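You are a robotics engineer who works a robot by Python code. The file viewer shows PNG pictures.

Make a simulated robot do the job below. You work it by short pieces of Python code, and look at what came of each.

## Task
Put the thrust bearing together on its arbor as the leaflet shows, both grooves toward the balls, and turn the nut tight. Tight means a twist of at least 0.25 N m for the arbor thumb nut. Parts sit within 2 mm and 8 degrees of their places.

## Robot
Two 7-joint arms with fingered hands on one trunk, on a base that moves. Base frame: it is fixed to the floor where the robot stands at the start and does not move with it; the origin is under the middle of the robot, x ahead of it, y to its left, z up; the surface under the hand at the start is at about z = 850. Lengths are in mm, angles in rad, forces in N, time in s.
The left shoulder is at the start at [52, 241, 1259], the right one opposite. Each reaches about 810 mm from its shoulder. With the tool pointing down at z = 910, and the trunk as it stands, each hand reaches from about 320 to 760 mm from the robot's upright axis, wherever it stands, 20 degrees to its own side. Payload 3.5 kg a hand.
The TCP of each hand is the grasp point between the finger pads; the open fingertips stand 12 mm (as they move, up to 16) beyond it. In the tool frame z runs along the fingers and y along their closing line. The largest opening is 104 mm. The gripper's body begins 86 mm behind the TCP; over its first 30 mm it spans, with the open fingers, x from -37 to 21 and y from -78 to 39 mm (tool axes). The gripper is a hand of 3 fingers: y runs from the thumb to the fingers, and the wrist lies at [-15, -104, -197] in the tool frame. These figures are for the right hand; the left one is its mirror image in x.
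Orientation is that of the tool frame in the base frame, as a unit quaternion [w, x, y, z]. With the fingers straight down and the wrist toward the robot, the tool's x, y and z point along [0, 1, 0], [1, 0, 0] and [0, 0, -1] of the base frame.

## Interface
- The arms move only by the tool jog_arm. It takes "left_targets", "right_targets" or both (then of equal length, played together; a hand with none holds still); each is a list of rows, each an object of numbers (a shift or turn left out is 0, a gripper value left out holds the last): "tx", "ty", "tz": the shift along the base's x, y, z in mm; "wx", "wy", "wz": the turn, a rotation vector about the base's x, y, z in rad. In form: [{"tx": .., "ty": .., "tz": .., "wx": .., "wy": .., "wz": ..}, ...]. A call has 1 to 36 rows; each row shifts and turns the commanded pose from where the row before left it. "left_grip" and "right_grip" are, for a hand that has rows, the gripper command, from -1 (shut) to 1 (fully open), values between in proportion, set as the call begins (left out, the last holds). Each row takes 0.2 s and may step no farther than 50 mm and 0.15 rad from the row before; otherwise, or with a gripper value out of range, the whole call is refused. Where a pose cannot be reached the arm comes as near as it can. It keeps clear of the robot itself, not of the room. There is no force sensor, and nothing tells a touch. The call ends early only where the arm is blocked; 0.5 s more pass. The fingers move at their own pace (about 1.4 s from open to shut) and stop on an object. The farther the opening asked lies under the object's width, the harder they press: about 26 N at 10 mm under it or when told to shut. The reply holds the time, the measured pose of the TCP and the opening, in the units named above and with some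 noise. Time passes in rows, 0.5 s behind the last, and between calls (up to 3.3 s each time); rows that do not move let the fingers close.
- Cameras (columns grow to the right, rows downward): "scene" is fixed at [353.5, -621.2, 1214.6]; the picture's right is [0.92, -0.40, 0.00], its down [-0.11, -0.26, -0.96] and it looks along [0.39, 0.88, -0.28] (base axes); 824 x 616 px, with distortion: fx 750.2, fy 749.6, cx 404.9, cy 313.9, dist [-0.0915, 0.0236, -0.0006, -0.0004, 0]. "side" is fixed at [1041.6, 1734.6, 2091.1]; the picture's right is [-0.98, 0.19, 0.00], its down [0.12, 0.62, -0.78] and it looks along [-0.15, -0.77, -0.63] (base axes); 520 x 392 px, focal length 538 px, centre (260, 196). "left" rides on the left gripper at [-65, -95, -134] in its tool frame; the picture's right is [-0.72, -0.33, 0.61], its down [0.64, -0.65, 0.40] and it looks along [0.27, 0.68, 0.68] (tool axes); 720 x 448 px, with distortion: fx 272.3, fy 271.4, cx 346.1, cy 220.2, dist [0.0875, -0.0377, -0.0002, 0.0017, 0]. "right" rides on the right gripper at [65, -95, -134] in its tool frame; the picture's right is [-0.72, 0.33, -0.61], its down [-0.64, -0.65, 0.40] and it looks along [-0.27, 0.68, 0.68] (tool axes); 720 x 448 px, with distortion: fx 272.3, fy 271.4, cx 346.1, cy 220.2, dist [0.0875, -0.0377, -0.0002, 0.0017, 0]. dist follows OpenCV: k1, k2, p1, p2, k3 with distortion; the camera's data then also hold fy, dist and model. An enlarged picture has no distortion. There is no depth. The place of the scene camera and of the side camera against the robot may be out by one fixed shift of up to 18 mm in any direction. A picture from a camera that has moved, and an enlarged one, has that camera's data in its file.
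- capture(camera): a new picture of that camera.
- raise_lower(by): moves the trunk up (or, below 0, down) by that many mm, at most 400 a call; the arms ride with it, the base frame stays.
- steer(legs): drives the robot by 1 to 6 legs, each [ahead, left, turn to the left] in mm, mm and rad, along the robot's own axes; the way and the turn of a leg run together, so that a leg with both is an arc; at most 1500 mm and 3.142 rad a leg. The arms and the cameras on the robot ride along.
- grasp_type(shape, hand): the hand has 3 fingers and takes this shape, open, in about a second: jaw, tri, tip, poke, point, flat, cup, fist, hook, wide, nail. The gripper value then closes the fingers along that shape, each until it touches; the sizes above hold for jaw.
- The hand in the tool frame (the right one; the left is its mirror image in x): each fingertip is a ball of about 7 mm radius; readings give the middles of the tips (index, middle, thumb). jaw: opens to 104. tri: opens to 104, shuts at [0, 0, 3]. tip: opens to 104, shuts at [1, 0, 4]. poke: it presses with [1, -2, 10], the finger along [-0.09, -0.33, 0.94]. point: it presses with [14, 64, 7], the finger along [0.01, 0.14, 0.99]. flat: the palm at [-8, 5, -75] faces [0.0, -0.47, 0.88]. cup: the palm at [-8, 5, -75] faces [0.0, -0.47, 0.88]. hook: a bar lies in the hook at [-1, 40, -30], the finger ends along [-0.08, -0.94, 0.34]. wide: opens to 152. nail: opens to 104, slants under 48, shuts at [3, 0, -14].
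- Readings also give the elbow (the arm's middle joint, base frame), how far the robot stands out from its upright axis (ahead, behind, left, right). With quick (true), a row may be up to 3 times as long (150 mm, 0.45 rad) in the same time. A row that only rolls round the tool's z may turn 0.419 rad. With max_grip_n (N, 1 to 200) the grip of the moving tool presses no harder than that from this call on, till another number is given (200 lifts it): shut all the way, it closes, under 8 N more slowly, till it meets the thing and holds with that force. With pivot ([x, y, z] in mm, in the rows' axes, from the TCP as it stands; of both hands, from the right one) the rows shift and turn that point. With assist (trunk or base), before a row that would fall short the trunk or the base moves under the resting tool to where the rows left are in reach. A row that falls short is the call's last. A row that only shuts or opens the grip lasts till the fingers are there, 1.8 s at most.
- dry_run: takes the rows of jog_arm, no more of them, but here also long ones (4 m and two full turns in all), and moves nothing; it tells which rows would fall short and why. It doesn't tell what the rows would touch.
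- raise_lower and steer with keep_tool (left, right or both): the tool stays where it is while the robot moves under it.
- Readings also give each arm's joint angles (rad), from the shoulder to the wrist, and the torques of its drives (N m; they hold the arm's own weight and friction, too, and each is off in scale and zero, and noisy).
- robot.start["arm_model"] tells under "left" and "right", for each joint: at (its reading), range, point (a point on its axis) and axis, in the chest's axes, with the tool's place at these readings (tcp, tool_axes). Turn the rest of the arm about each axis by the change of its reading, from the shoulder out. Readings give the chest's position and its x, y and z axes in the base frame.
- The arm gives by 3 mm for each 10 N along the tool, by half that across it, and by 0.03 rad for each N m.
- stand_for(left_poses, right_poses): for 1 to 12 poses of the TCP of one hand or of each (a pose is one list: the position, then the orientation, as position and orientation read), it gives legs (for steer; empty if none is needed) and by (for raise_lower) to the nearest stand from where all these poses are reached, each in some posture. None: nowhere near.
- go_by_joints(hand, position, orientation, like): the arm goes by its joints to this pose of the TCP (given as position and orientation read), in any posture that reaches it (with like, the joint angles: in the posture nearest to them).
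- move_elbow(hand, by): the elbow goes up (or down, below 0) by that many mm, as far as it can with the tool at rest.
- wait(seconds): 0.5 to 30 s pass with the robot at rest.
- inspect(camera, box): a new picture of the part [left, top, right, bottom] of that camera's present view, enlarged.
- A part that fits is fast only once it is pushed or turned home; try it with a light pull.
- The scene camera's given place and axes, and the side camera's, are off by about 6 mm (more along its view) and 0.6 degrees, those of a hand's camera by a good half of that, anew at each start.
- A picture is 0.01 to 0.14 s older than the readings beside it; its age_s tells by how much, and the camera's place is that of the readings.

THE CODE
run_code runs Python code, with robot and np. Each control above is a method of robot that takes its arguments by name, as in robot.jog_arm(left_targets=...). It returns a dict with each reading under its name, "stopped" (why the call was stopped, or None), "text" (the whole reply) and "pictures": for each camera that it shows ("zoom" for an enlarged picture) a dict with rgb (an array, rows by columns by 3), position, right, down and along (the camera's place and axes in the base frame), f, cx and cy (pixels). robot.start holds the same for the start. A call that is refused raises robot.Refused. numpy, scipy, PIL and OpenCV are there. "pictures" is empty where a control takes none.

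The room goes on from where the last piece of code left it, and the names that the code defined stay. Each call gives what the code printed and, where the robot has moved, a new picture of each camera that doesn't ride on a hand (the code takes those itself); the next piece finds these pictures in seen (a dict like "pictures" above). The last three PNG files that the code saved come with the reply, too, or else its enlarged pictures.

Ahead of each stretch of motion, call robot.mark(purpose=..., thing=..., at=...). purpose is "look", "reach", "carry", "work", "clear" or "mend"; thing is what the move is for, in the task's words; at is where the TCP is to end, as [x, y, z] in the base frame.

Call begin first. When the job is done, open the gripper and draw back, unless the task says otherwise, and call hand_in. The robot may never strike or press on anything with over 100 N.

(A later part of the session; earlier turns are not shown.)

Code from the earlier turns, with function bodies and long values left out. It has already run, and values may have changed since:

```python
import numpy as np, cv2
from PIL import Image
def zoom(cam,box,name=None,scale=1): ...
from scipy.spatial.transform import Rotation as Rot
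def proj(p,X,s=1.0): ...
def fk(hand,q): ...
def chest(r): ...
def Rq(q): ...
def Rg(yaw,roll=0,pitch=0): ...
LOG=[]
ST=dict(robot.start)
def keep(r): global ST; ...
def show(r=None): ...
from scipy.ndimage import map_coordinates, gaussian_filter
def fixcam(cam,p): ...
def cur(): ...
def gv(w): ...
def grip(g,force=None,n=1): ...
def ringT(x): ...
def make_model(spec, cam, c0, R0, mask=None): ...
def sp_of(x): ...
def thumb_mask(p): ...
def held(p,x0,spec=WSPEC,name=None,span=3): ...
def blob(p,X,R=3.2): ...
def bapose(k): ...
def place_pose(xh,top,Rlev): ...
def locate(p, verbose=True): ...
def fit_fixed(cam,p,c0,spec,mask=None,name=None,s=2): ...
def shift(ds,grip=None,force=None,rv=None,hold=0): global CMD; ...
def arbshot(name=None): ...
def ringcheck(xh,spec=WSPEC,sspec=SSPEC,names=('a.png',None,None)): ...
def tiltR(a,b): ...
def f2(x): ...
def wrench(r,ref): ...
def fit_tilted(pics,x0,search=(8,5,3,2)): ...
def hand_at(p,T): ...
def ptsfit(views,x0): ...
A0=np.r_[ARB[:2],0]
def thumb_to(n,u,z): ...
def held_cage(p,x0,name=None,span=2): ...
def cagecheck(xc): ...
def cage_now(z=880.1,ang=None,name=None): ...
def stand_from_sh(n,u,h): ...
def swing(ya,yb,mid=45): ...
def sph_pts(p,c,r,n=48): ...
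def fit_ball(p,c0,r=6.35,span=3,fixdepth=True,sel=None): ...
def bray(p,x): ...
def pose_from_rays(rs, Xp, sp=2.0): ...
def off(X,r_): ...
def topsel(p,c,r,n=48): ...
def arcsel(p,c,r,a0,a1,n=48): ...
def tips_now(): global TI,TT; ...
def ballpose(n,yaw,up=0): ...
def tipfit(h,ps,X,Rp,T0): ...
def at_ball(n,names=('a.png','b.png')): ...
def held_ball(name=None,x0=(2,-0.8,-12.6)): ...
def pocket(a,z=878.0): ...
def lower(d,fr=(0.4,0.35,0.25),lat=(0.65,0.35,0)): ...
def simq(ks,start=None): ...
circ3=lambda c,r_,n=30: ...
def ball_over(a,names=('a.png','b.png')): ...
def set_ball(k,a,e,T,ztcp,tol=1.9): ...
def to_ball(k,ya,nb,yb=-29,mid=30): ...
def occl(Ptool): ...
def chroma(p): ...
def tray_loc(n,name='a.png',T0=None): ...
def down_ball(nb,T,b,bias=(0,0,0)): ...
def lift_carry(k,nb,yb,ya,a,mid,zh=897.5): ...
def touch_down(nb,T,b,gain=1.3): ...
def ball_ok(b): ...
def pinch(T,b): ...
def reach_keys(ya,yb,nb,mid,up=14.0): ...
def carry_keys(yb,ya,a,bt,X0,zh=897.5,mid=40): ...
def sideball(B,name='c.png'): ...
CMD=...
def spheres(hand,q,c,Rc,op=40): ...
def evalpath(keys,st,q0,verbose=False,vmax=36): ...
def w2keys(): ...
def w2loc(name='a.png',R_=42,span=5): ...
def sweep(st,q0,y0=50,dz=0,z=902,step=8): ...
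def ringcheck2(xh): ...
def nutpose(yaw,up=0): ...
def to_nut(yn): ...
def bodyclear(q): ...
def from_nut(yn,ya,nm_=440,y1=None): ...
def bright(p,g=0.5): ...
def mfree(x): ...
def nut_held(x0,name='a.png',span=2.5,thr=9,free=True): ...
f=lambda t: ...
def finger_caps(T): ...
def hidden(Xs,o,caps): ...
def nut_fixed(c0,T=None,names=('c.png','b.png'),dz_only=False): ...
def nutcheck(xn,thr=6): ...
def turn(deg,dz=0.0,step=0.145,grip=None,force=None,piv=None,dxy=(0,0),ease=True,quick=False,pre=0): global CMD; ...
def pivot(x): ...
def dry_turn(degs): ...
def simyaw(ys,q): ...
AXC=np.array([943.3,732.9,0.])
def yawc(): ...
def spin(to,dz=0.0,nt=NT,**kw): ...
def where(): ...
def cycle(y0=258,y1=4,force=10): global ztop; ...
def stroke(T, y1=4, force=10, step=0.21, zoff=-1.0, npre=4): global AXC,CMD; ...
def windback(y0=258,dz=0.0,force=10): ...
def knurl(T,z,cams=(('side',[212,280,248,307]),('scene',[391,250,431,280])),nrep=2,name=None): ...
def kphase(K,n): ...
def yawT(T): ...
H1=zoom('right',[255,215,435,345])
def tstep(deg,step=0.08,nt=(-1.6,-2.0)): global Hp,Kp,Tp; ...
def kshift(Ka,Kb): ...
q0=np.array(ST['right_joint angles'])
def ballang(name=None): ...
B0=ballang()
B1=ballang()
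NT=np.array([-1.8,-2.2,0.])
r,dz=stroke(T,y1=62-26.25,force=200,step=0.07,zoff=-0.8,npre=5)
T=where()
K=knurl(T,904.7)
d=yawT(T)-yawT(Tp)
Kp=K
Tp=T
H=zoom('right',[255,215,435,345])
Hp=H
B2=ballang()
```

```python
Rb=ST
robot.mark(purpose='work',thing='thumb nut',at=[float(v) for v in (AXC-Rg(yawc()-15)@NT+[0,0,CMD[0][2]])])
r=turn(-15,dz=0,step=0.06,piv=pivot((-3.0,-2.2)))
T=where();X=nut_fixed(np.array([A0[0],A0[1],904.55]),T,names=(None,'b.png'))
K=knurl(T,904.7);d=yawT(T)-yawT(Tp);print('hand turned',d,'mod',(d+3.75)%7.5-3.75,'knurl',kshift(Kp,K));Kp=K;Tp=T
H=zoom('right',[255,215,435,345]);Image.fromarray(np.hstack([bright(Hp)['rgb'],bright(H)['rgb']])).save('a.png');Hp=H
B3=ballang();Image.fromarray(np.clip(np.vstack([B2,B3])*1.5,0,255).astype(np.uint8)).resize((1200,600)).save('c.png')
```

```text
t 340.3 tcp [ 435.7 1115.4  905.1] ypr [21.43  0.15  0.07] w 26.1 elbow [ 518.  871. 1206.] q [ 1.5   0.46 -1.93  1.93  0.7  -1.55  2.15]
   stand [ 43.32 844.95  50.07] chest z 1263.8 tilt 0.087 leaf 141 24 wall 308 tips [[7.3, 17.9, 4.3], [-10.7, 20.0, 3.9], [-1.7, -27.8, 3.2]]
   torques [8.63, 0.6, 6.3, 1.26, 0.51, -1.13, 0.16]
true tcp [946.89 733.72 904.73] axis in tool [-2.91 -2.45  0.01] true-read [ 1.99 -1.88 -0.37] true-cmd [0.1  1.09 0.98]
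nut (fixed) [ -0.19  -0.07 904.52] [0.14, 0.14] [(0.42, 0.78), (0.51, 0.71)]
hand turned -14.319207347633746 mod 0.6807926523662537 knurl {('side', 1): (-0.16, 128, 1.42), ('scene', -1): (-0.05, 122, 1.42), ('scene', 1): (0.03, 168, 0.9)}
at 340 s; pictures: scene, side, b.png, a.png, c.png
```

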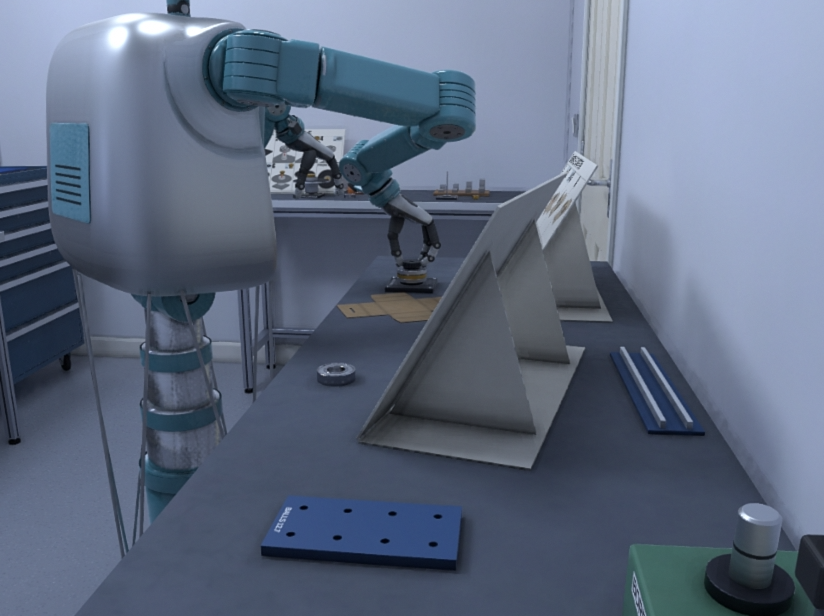

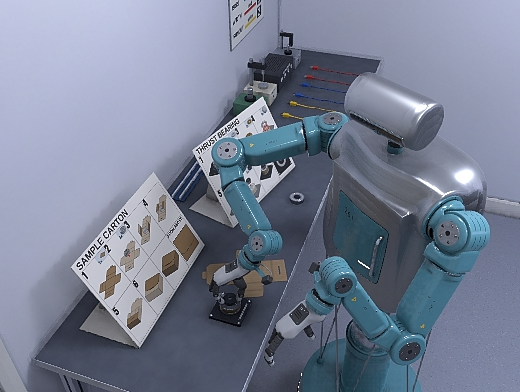

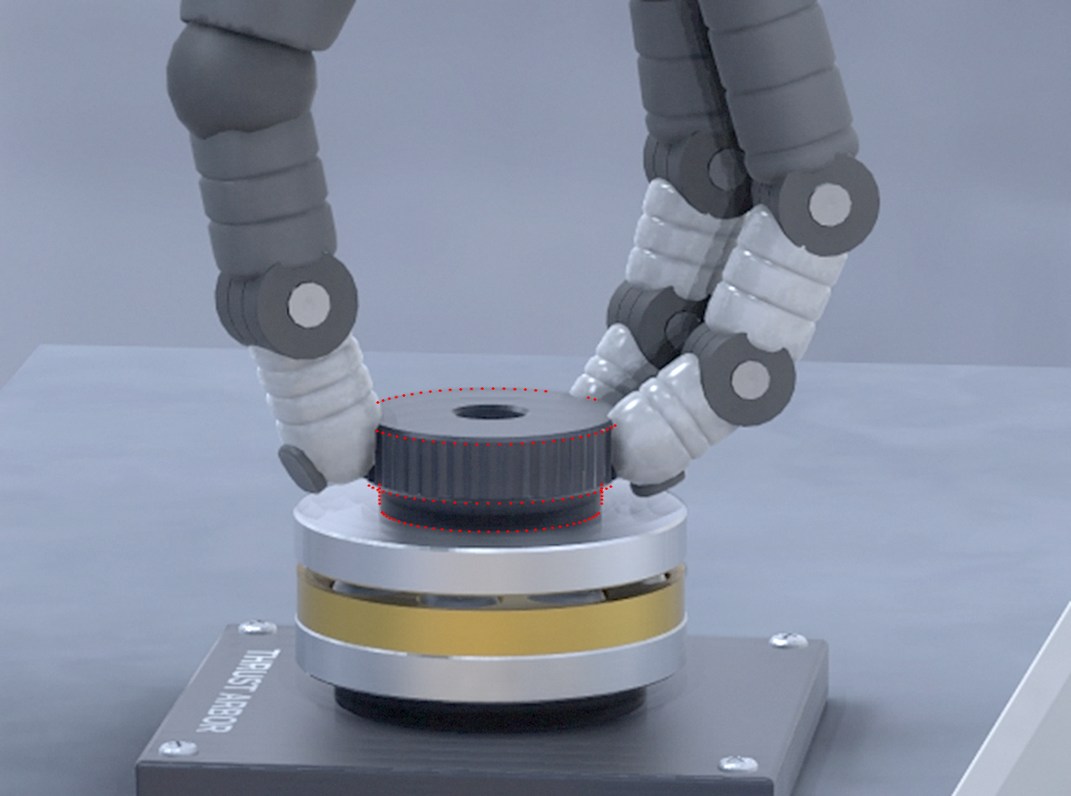

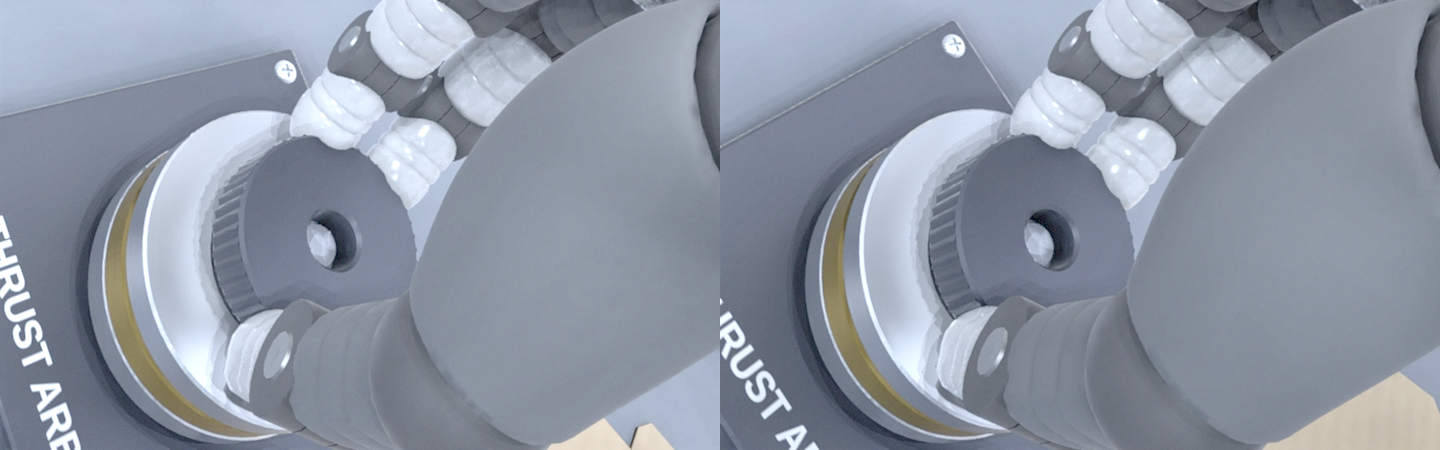

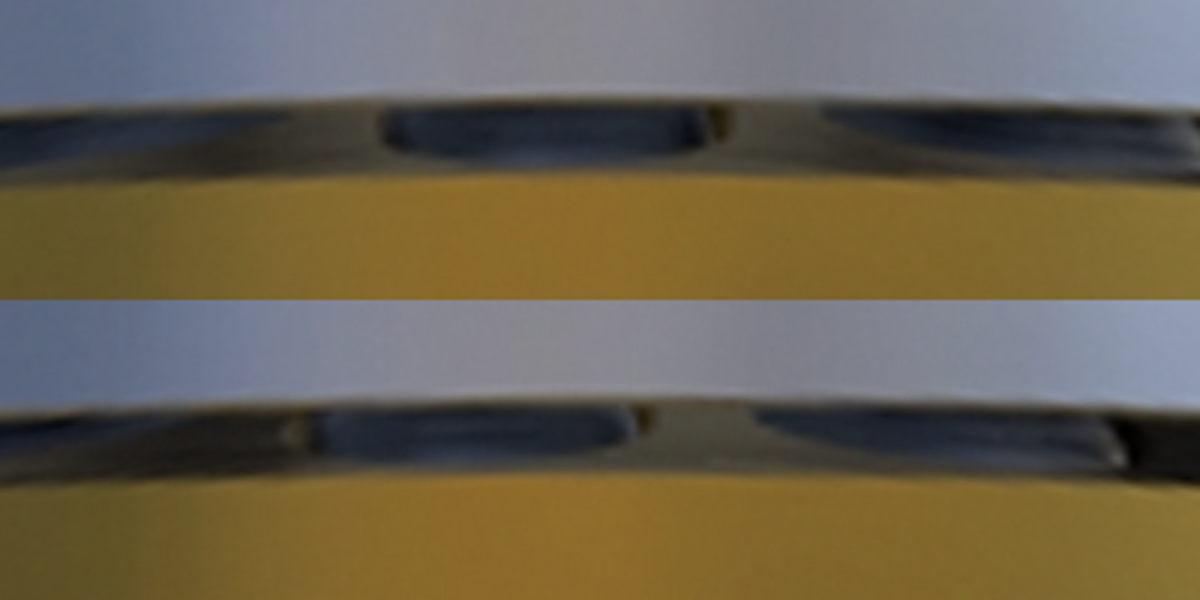

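```python
Bp=B3
def bshift(Ba,Bb):
    f=lambda B:(B[40:54,:,0]-B[40:54,:,2]).mean(0)/(B[40:54].mean((0,2))+20)
    a,b=f(Ba),f(Bb);best=[]
    for s in range(-130,40):
        i=np.arange(135,265);best.append((np.corrcoef(a[i],b[i+s])[0,1],s))
    c_,s=max(best);return round(s*0.25*2.5,1),round(c_,2)   # nut's turn: 72 px of 1200 were 15 degrees
print(bshift(B1,B2),bshift(B2,B3))
def tstep(deg,step=0.07,nt=(-2.6,-2.3),dz=0):
    global Kp,Tp,Hp,Bp
    robot.mark(purpose='work',thing='thumb nut',at=[float(v) for v in (AXC-Rg(yawc()+deg)@NT+[0,0,CMD[0][2]])])
    r=turn(deg,dz=dz,step=step,piv=pivot(nt))
    T=where();X=nut_fixed(np.array([A0[0],A0[1],904.45]),T,names=(None,'b.png'))
    K=knurl(T,904.7);d=yawT(T)-yawT(Tp);print('hand turned',d,'mod',(d+3.75)%7.5-3.75,'knurl',kshift(Kp,K))
    H=zoom('right',[255,215,435,345]);Image.fromarray(np.hstack([bright(Hp)['rgb'],bright(H)['rgb']])).save('a.png')
    B=ballang();Image.fromarray(np.clip(np.vstack([Bp,B])*1.5,0,255).astype(np.uint8)).resize((1200,600)).save('c.png');print('by the balls',bshift(Bp,B))
    Kp,Tp,Hp,Bp=K,T,H,B;return r,T,X
r,T,X=tstep(-26.25,dz=-0.1)
print(r["right joints allow a turn about the tool's z of"])
```

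```text
(-12.5, np.float64(0.99)) (-15.6, np.float64(0.98))
t 342.3 tcp [ 439.63 1119.94  905.2 ] ypr [-5.49 -0.01  0.41] w 23.1 elbow [ 498.  901. 1184.] q [ 1.41  0.34 -1.81  1.73  0.86 -1.79  2.44]
   stand [ 43.36 845.08  50.07] chest z 1263.6 tilt 0.087 leaf 136 24 wall 331 tips [[6.2, 15.7, 2.3], [-11.8, 20.5, 4.5], [12.2, -16.9, 0.5]]
   torques [6.33, 1.2, 3.64, 3.71, 4.35, -3.56, -0.43]
true tcp [952.08 735.39 904.58] axis in tool [-8.12 -4.06 -0.04] true-read [ 1.48 -2.11 -0.62] true-cmd [4.59 4.18 0.93]
nut (fixed) [ -0.2   -0.01 904.52] [0.13, 0.13] [(0.5, 0.57), (0.48, 0.71)]
hand turned -26.952234703478712 mod 3.0477652965212876 knurl {('scene', -1): (1.19, 168, 1.12), ('scene', 1): (2.78, 165, 0.23)}
by the balls (-15.0, np.float64(1.0))
[0.873, -1.92]
at 342 s; pictures: scene, side, b.png, a.png, c.png
```

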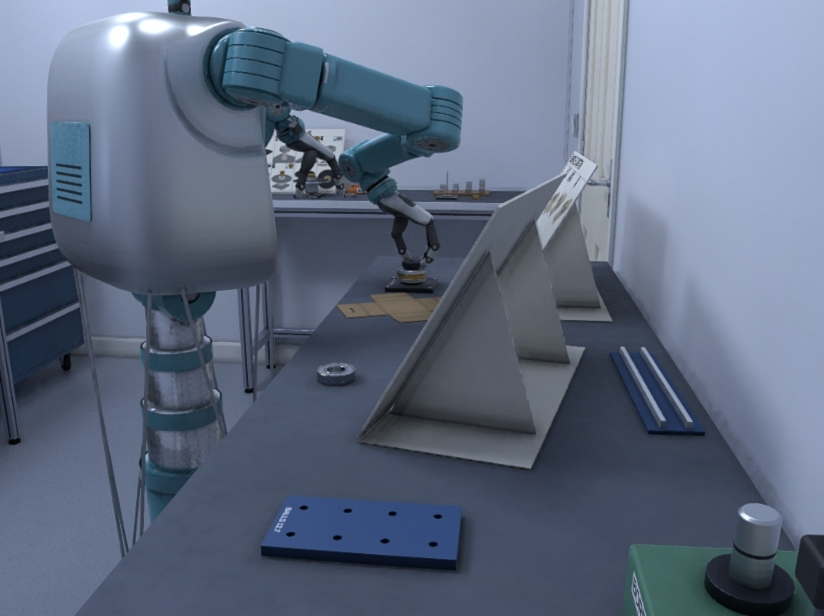

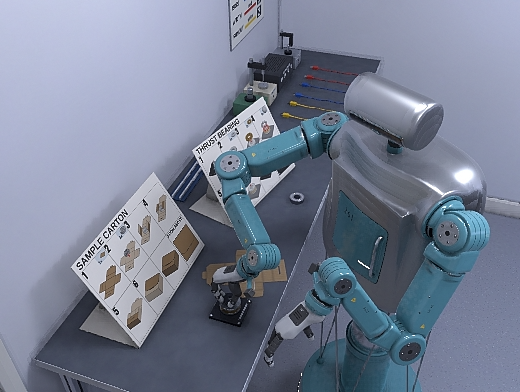

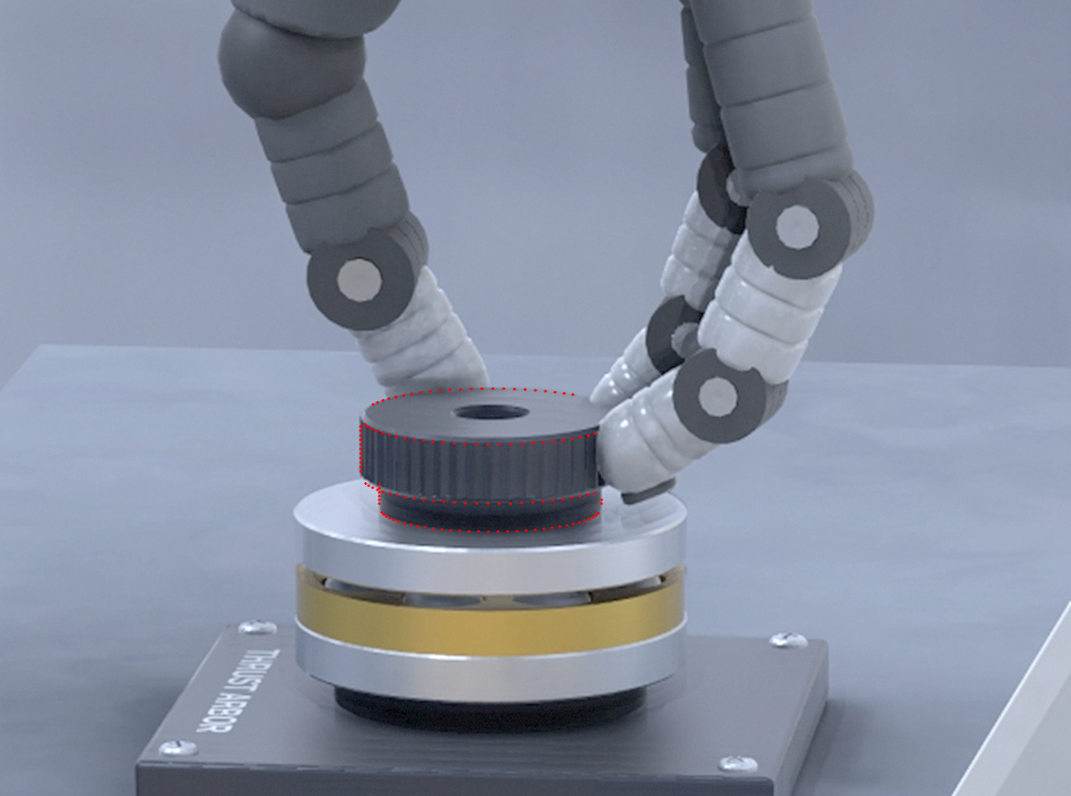

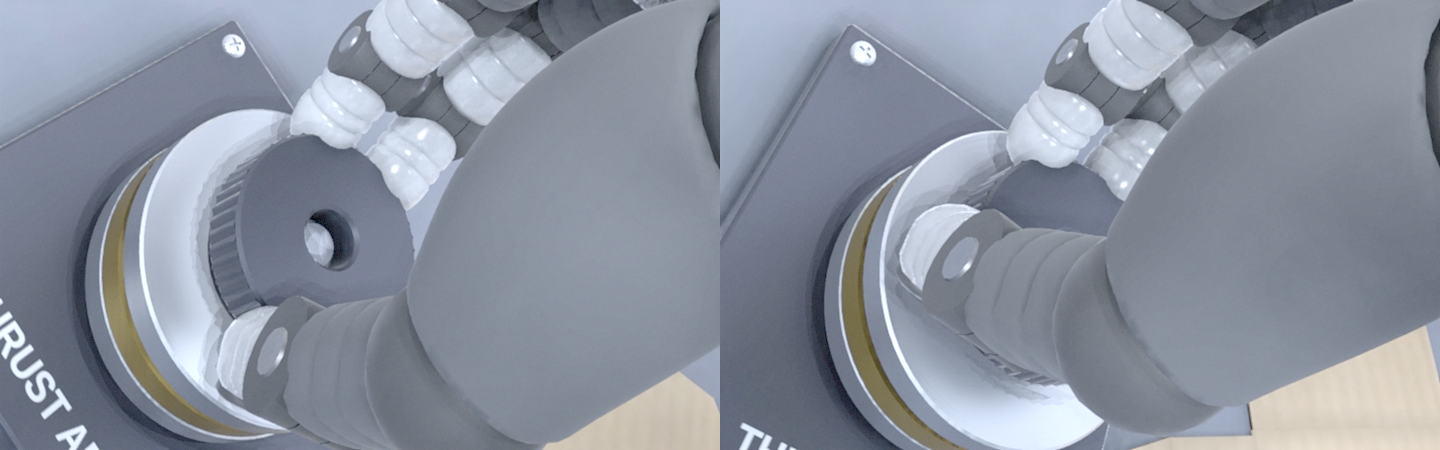

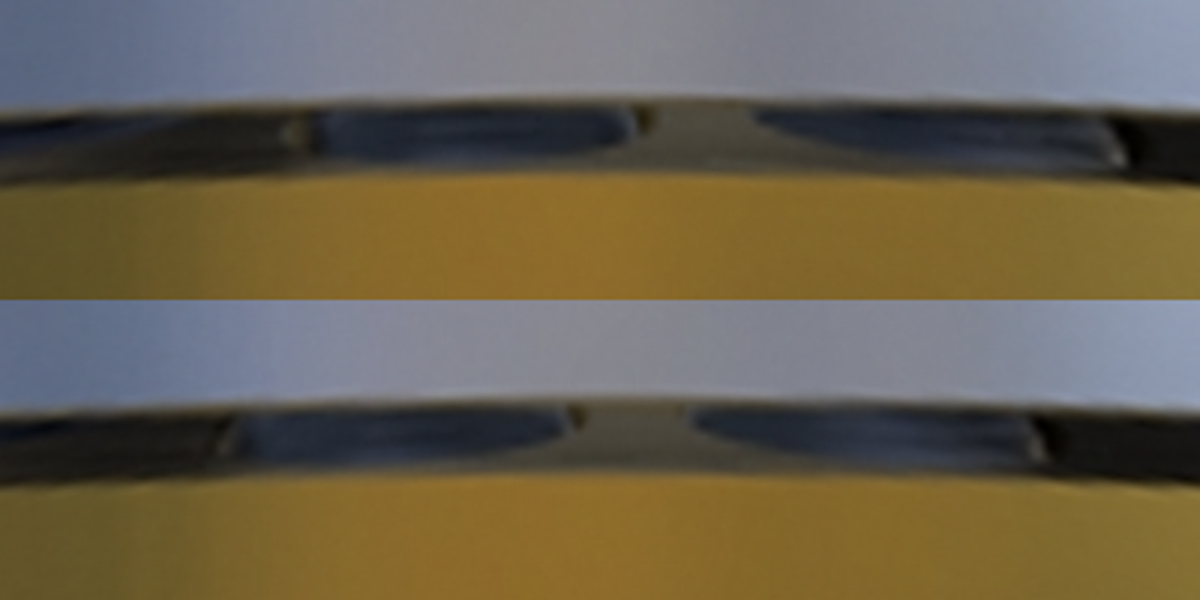

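```python
Rslip=ST
robot.mark(purpose='mend',thing='thumb nut',at=[float(v) for v in CMD[0]])
r=grip(gv(56),200,3);print(r['right_joint torques']);Rfree=r
T=where();X=nut_fixed(np.array([A0[0],A0[1],904.45]),T,names=(None,'b.png'))
K=knurl(T,904.7);print('knurl',kshift(Kp,K));B=ballang();print('by the balls',bshift(Bp,B))
H=zoom('right',[255,215,435,345]);Image.fromarray(np.hstack([bright(Hp)['rgb'],bright(H)['rgb']])).save('a.png')
Kp,Tp,Hp,Bp=K,T,H,B
def twist(r,ref,P):
    # force and twist that the hand puts on the nut (at the point P), from the joint torques
    c,Rc=chest(r);pp,Rt,pts_,ax=fk('right',r['right_joint angles']);Pc=pp+Rt@P
    J=np.array([np.r_[Rc@np.cross(ax[i],(Pc-pts_[i])/1000),Rc@ax[i]] for i in range(7)])
    dt=np.array(r['right_joint torques'])-np.array(ref['right_joint torques']);sg=np.array([0.8,0.8,0.6,0.5,0.15,0.15,0.04])
    A=np.vstack([J/sg[:,None],np.diag([0,0,0,1/0.05,1/0.05,0])]);b=np.r_[dt/sg,np.zeros(6)]
    x=np.linalg.lstsq(A,b,rcond=None)[0];C=np.linalg.inv(A.T@A);return x,np.sqrt(np.diag(C)),dt-J@x
print(twist(Rslip,Rfree,np.array([-8,-4,4.])))
```

```text
t 344.1 tcp [ 437.1  1112.27  906.6 ] ypr [-5.9   0.57  0.04] w 55.6 elbow [ 495.  899. 1186.] q [ 1.41  0.35 -1.81  1.75  0.88 -1.8   2.45]
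   stand [ 43.32 844.95  50.07] chest z 1263.9 tilt 0.085 leaf 139 24 wall 332 tips [[6.2, 35.2, 4.0], [-11.6, 34.9, 4.3], [-0.4, -37.8, 2.5]]
[10.41, 0.0, 7.44, 1.02, -0.57, -0.53, 0.0]
true tcp [945.65 730.89 905.22] axis in tool [-0.7  -1.54  0.01] true-read [ 1.15 -1.31 -1.38] true-cmd [-1.84 -0.33  1.57]
nut (fixed) [ -0.08  -0.04 904.61] [0.05, 0.05] [(0.4, 0.72), (0.51, 0.61)]
knurl {('scene', -1): (0.18, 168, 1.19), ('scene', 1): (-0.32, 165, 0.37)}
by the balls (0.0, np.float64(1.0))
(array([-19.97, -15.09,   7.2 ,  -0.  ,   0.01,  -0.71]), array([0.85, 0.63, 1.46, 0.05, 0.05, 0.06]), array([ 1.64, -0.46, -0.34, -0.9 ,  0.16,  0.07, -0.01]))
at 344 s; pictures: scene, side, b.png, a.png
```

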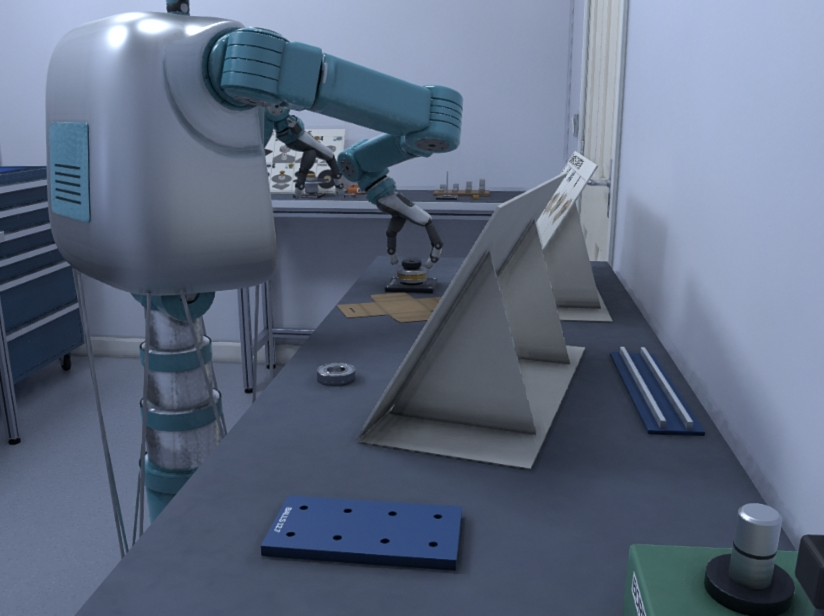

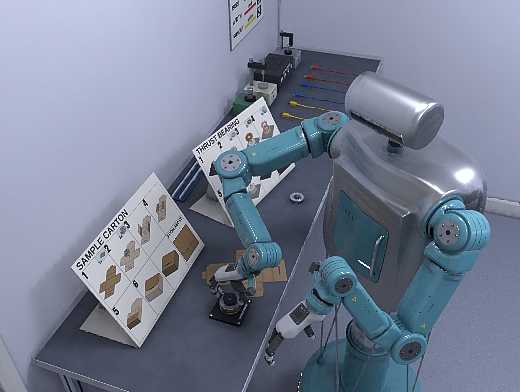

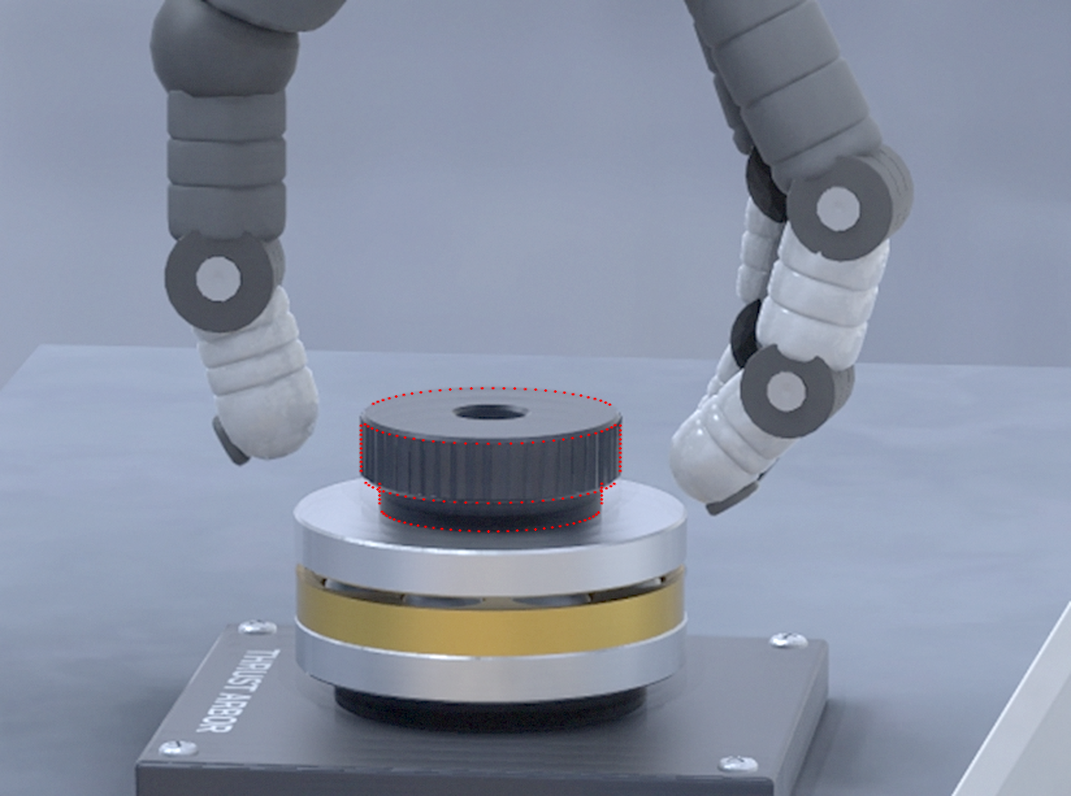

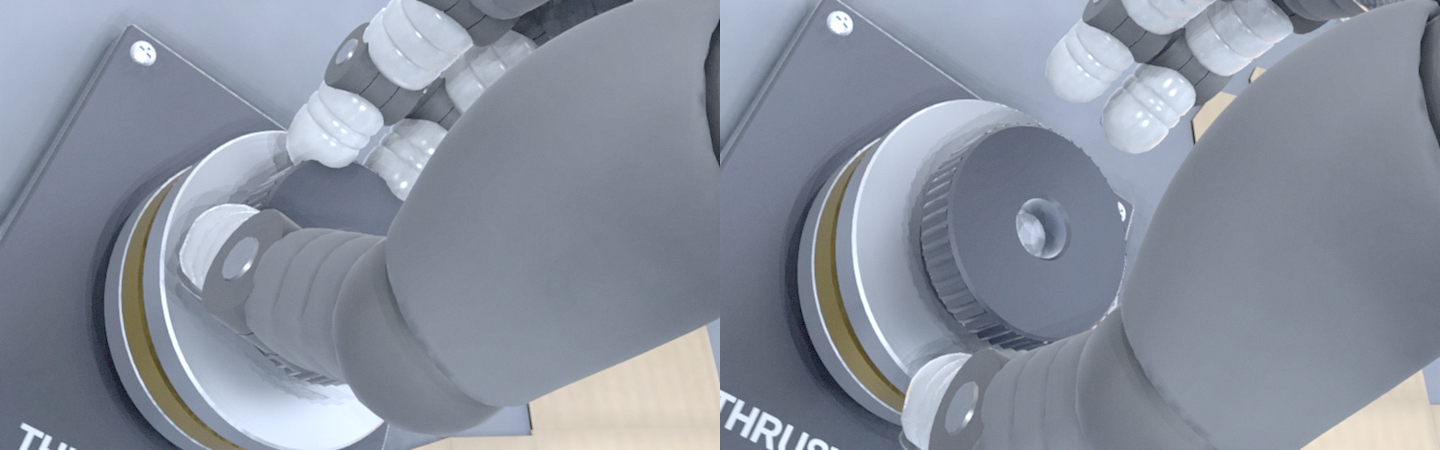

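```python
P=np.array([-0.7,-1.6,4.]);pv=pivot(P[:2]);d=np.array([0,0,-1.4])
rows=[dict(tz=-1.4)]+[{'tx':0.0}]*3+[dict(wz=float(np.radians(-9)*k)) for k in (0.2,0.3,0.3,0.2)]
robot.mark(purpose='work',thing='thumb nut',at=[float(v) for v in T[0]+d])
r=keep(robot.jog_arm(right_targets=rows,right_grip=-1,max_grip_n=200,pivot=[float(v) for v in pv]))
Rz=Rot.from_euler('z',-9,degrees=True).as_matrix();CMD=(T[0]+d+pv-Rz@pv,Rz@CMD[1]);show();print(r['right_joint torques']);Rt1=r
def after():
    global Kp,Tp,Hp,Bp
    T=where();K=knurl(T,904.7);B=ballang();print('hand turned',yawT(T)-yawT(Tp),'knurl',kshift(Kp,K),'by the balls',bshift(Bp,B))
    H=zoom('right',[255,215,435,345]);Image.fromarray(np.hstack([bright(Hp)['rgb'],bright(H)['rgb']])).save('a.png')
    zoom('scene',[375,230,455,290],'b.png',1.2)
    Kp,Tp,Hp,Bp=K,T,H,B
    a=T[1].T@(np.array([A0[0],A0[1],T[0][2]])-T[0]);print(twist(ST,Rfree,np.array([a[0],a[1],4.])));return T
T=after()
```

```text
t 346.2 tcp [ 437.59 1114.77  904.4 ] ypr [-14.83   0.32   0.04] w 27.1 elbow [ 491.  906. 1177.] q [ 1.4   0.3  -1.78  1.66  0.94 -1.85  2.55]
   stand [ 43.32 844.95  50.07] chest z 1263.9 tilt 0.086 leaf 138 24 wall 339 tips [[7.1, 18.5, 3.9], [-12.5, 19.8, 4.2], [-1.8, -26.7, 3.0]]
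[9.62, -0.96, 7.58, 1.92, 0.18, -0.22, 0.04]
true tcp [947.63 731.66 903.44] axis in tool [-2.88 -2.24  0.01] true-read [ 1.43 -2.44 -0.96] true-cmd [ 2.06  1.04 -0.37]
hand turned -8.873451013784802 knurl {('side', -1): (-0.08, 115, 1.43), ('scene', -1): (0.01, 168, 0.82)} by the balls (0.0, np.float64(1.0))
(array([-3.55,  1.12, -0.01,  0.  ,  0.  , -0.18]), array([0.82, 0.66, 1.42, 0.05, 0.05, 0.06]), array([ 0.3 ,  0.26, -0.02, -0.03,  0.03,  0.02, -0.  ]))
at 346 s; pictures: scene, side, a.png, b.png
```

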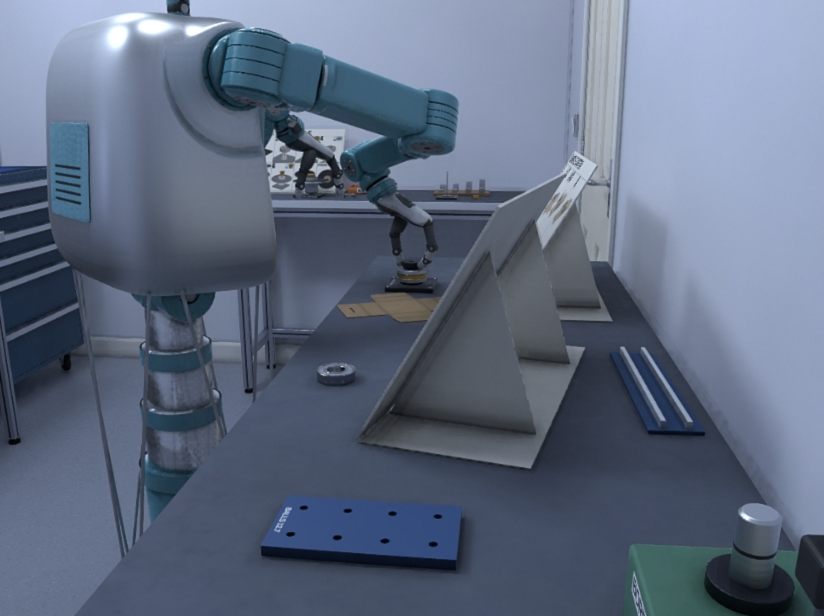

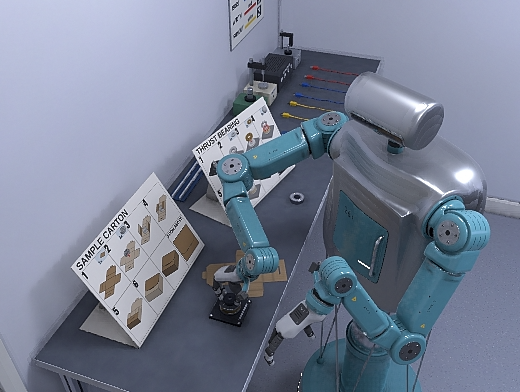

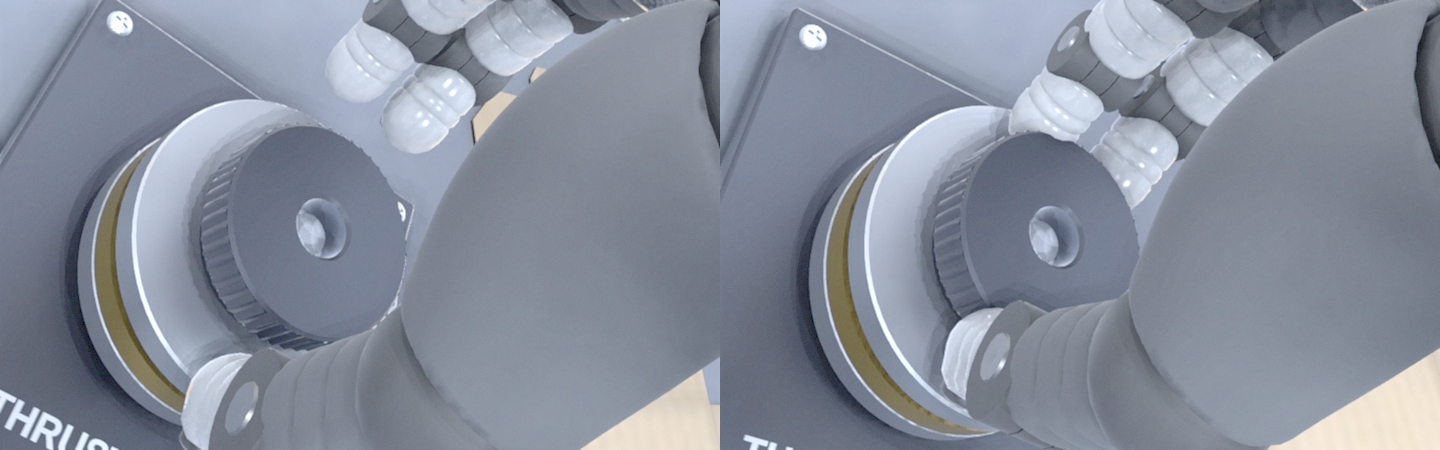

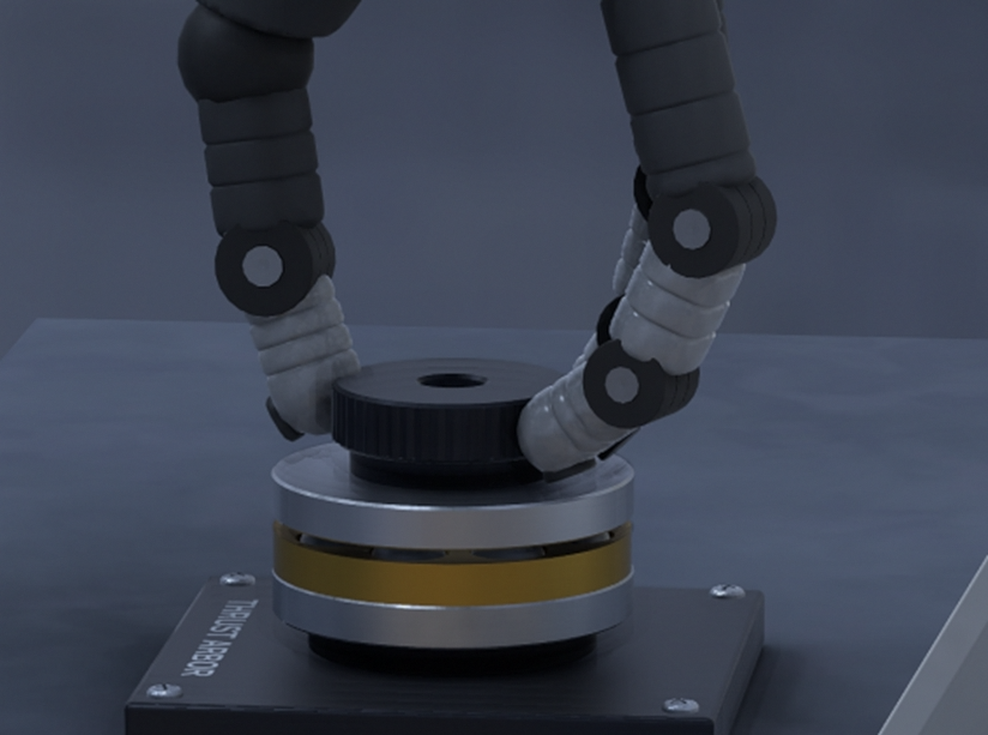

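```python
r=keep(robot.wait(seconds=0.5));show();print(r['right_joint torques'])
T=after()
def parts(r,ref,P):
    c,Rc=chest(r);pp,Rt,pts_,ax=fk('right',r['right_joint angles']);Pc=pp+Rt@P;RT=Rc@Rt
    J=np.array([np.r_[RT.T@Rc@np.cross(ax[i],(Pc-pts_[i])/1000),RT.T@Rc@ax[i]] for i in range(7)]);return J
np.set_printoptions(precision=3,suppress=True,linewidth=160)
print(parts(r,Rfree,np.array([-2.9,-2.2,4])))
for r_ in LOG[-24:]: print(r_['t'],round(yawT((0,Rq(r_['right_orientation']))),1),r_['right_grip_width'],r_['right_joint torques'],r_['right_fingertips'])
```

```text
t 346.7 tcp [ 437.43 1114.45  904.3 ] ypr [-14.83   0.32   0.04] w 27.2 elbow [ 491.  906. 1177.] q [ 1.4   0.3  -1.78  1.67  0.94 -1.85  2.55]
   stand [ 43.32 844.95  50.07] chest z 1263.9 tilt 0.086 leaf 139 24 wall 339 tips [[7.7, 19.0, 3.8], [-10.3, 20.2, 4.1], [-2.1, -25.9, 3.4]]
[9.93, -0.84, 7.45, 1.76, -0.01, 0.1, 0.04]
true tcp [947.22 731.45 903.45] axis in tool [-2.44 -2.11  0.01] true-read [ 1.32 -2.45 -0.85] true-cmd [ 1.65  0.82 -0.37]
hand turned -0.003975833107247695 knurl {('side', -1): (-0.03, 115, 1.29), ('scene', -1): (-0.0, 168, 0.75)} by the balls (0.0, np.float64(1.0))
(array([-2.42,  2.06, -1.4 ,  0.  ,  0.  , -0.12]), array([0.82, 0.66, 1.42, 0.05, 0.05, 0.06]), array([ 0.67,  0.51, -0.14, -0.01,  0.05,  0.05, -0.  ]))
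[[ 0.327  0.154 -0.406 -0.428  0.903 -0.003]
 [-0.111  0.484  0.027 -0.231 -0.106  0.967]
 [ 0.223 -0.155 -0.223  0.705  0.666  0.242]
 [-0.111 -0.274 -0.029  0.367 -0.052 -0.929]
 [-0.188 -0.105  0.065  0.537 -0.803  0.258]
 [ 0.124 -0.171  0.079  0.829  0.447 -0.337]
 [ 0.039  0.01  -0.007  0.     0.602  0.799]]
264.8 17.2 31.0 [10.01, -0.4, 9.09, 2.81, -1.58, 0.98, 0.2] [[5.5, 21.5, 3.6], [-11.0, 21.3, 4.2], [-0.7, -28.2, 3.1]]
270.0 -101.7 64.8 [11.58, -0.46, 5.8, 0.08, 0.17, -0.8, 0.05] [[5.1, 39.2, 3.8], [-10.3, 39.0, 3.8], [0.1, -39.8, 3.4]]
276.8 4.1 31.9 [10.64, -0.9, 9.22, 2.42, -1.31, 0.42, 0.18] [[5.6, 21.1, 4.8], [-12.3, 20.6, 4.6], [-0.9, -27.1, 3.6]]
282.3 -101.7 63.3 [12.4, -0.37, 5.39, 0.3, 0.06, -0.85, 0.03] [[5.1, 38.4, 4.1], [-11.3, 39.0, 3.6], [-0.1, -40.0, 2.4]]
289.6 3.7 32.4 [9.81, -1.0, 7.23, 2.64, -0.46, 0.11, -0.01] [[6.5, 20.1, 4.3], [-10.8, 21.1, 3.2], [0.4, -26.5, 3.3]]
295.3 -102.1 63.4 [11.7, 0.25, 5.79, 0.09, 0.28, -0.62, 0.05] [[7.0, 39.2, 3.9], [-10.6, 39.1, 4.7], [0.0, -40.6, 3.1]]
301.1 3.9 30.3 [9.76, -1.87, 9.08, 2.89, -0.49, 0.51, 0.13] [[6.1, 20.4, 4.0], [-11.0, 20.4, 4.0], [0.3, -27.0, 2.8]]
306.9 -102.1 64.6 [11.65, 0.45, 5.79, -0.39, 0.23, -0.74, 0.05] [[5.8, 38.1, 3.9], [-11.0, 38.7, 4.0], [-0.3, -39.6, 2.6]]
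307.7 -102.2 64.6 [12.05, -0.22, 5.35, 0.2, 0.08, -0.61, 0.06] [[5.8, 38.1, 3.9], [-11.0, 38.7, 4.0], [-0.3, -39.6, 2.6]]
313.9 1.8 32.9 [10.65, 0.17, 7.86, 2.17, -1.5, -0.34, 0.11] [[5.5, 22.1, 4.5], [-10.8, 21.2, 4.1], [-1.1, -27.2, 3.0]]
319.3 -102.2 62.9 [12.56, -0.17, 5.27, 0.36, 0.03, -0.86, 0.0] [[7.0, 39.1, 3.8], [-10.3, 39.5, 4.4], [-0.3, -40.1, 3.2]]
324.8 65.5 29.1 [9.44, -0.59, 9.81, 3.39, -0.4, 2.14, 0.19] [[5.8, 21.4, 2.7], [-11.0, 19.9, 2.9], [-0.5, -26.0, 2.6]]
326.2 39.4 29.1 [10.14, -1.53, 9.01, 2.92, -1.1, 1.45, 0.25] [[6.4, 21.0, 4.0], [-12.1, 20.3, 2.9], [0.1, -25.3, 2.6]]
327.7 20.8 29.1 [9.93, -1.29, 9.13, 2.76, -1.48, 1.33, 0.22] [[6.4, 21.0, 4.0], [-12.1, 20.3, 2.9], [0.1, -25.3, 2.6]]
329.1 2.1 28.8 [10.56, -2.21, 9.29, 3.11, -1.48, 1.65, 0.33] [[6.4, 21.0, 4.0], [-12.1, 20.3, 2.9], [-0.7, -25.0, 2.9]]
330.6 -16.8 29.1 [11.24, -1.61, 9.07, 2.21, -0.96, 0.41, 0.18] [[6.4, 21.0, 4.0], [-12.0, 21.2, 3.9], [-1.1, -24.4, 2.6]]
332.5 -42.7 29.0 [12.92, -0.94, 9.45, 0.96, -1.18, -0.89, 0.28] [[6.4, 21.0, 4.0], [-12.0, 21.2, 3.9], [-1.7, -25.1, 2.9]]
336.0 61.8 62.9 [9.74, -0.14, 7.93, 1.33, -0.64, 0.02, 0.0] [[6.0, 39.0, 4.7], [-11.0, 38.6, 4.6], [0.4, -40.4, 2.7]]
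338.9 35.9 25.5 [8.52, 1.09, 6.08, 1.41, 0.58, -1.25, 0.08] [[7.3, 17.9, 4.3], [-10.9, 20.4, 4.9], [-2.8, -26.6, 3.2]]
340.3 21.4 26.1 [8.63, 0.6, 6.3, 1.26, 0.51, -1.13, 0.16] [[7.3, 17.9, 4.3], [-10.7, 20.0, 3.9], [-1.7, -27.8, 3.2]]
342.3 -5.5 23.1 [6.33, 1.2, 3.64, 3.71, 4.35, -3.56, -0.43] [[6.2, 15.7, 2.3], [-11.8, 20.5, 4.5], [12.2, -16.9, 0.5]]
344.1 -5.9 55.6 [10.41, 0.0, 7.44, 1.02, -0.57, -0.53, 0.0] [[6.2, 35.2, 4.0], [-11.6, 34.9, 4.3], [-0.4, -37.8, 2.5]]
346.2 -14.8 27.1 [9.62, -0.96, 7.58, 1.92, 0.18, -0.22, 0.04] [[7.1, 18.5, 3.9], [-12.5, 19.8, 4.2], [-1.8, -26.7, 3.0]]
346.7 -14.8 27.2 [9.93, -0.84, 7.45, 1.76, -0.01, 0.1, 0.04] [[7.7, 19.0, 3.8], [-10.3, 20.2, 4.1], [-2.1, -25.9, 3.4]]
at 347 s; pictures: scene, side, a.png, b.png
```

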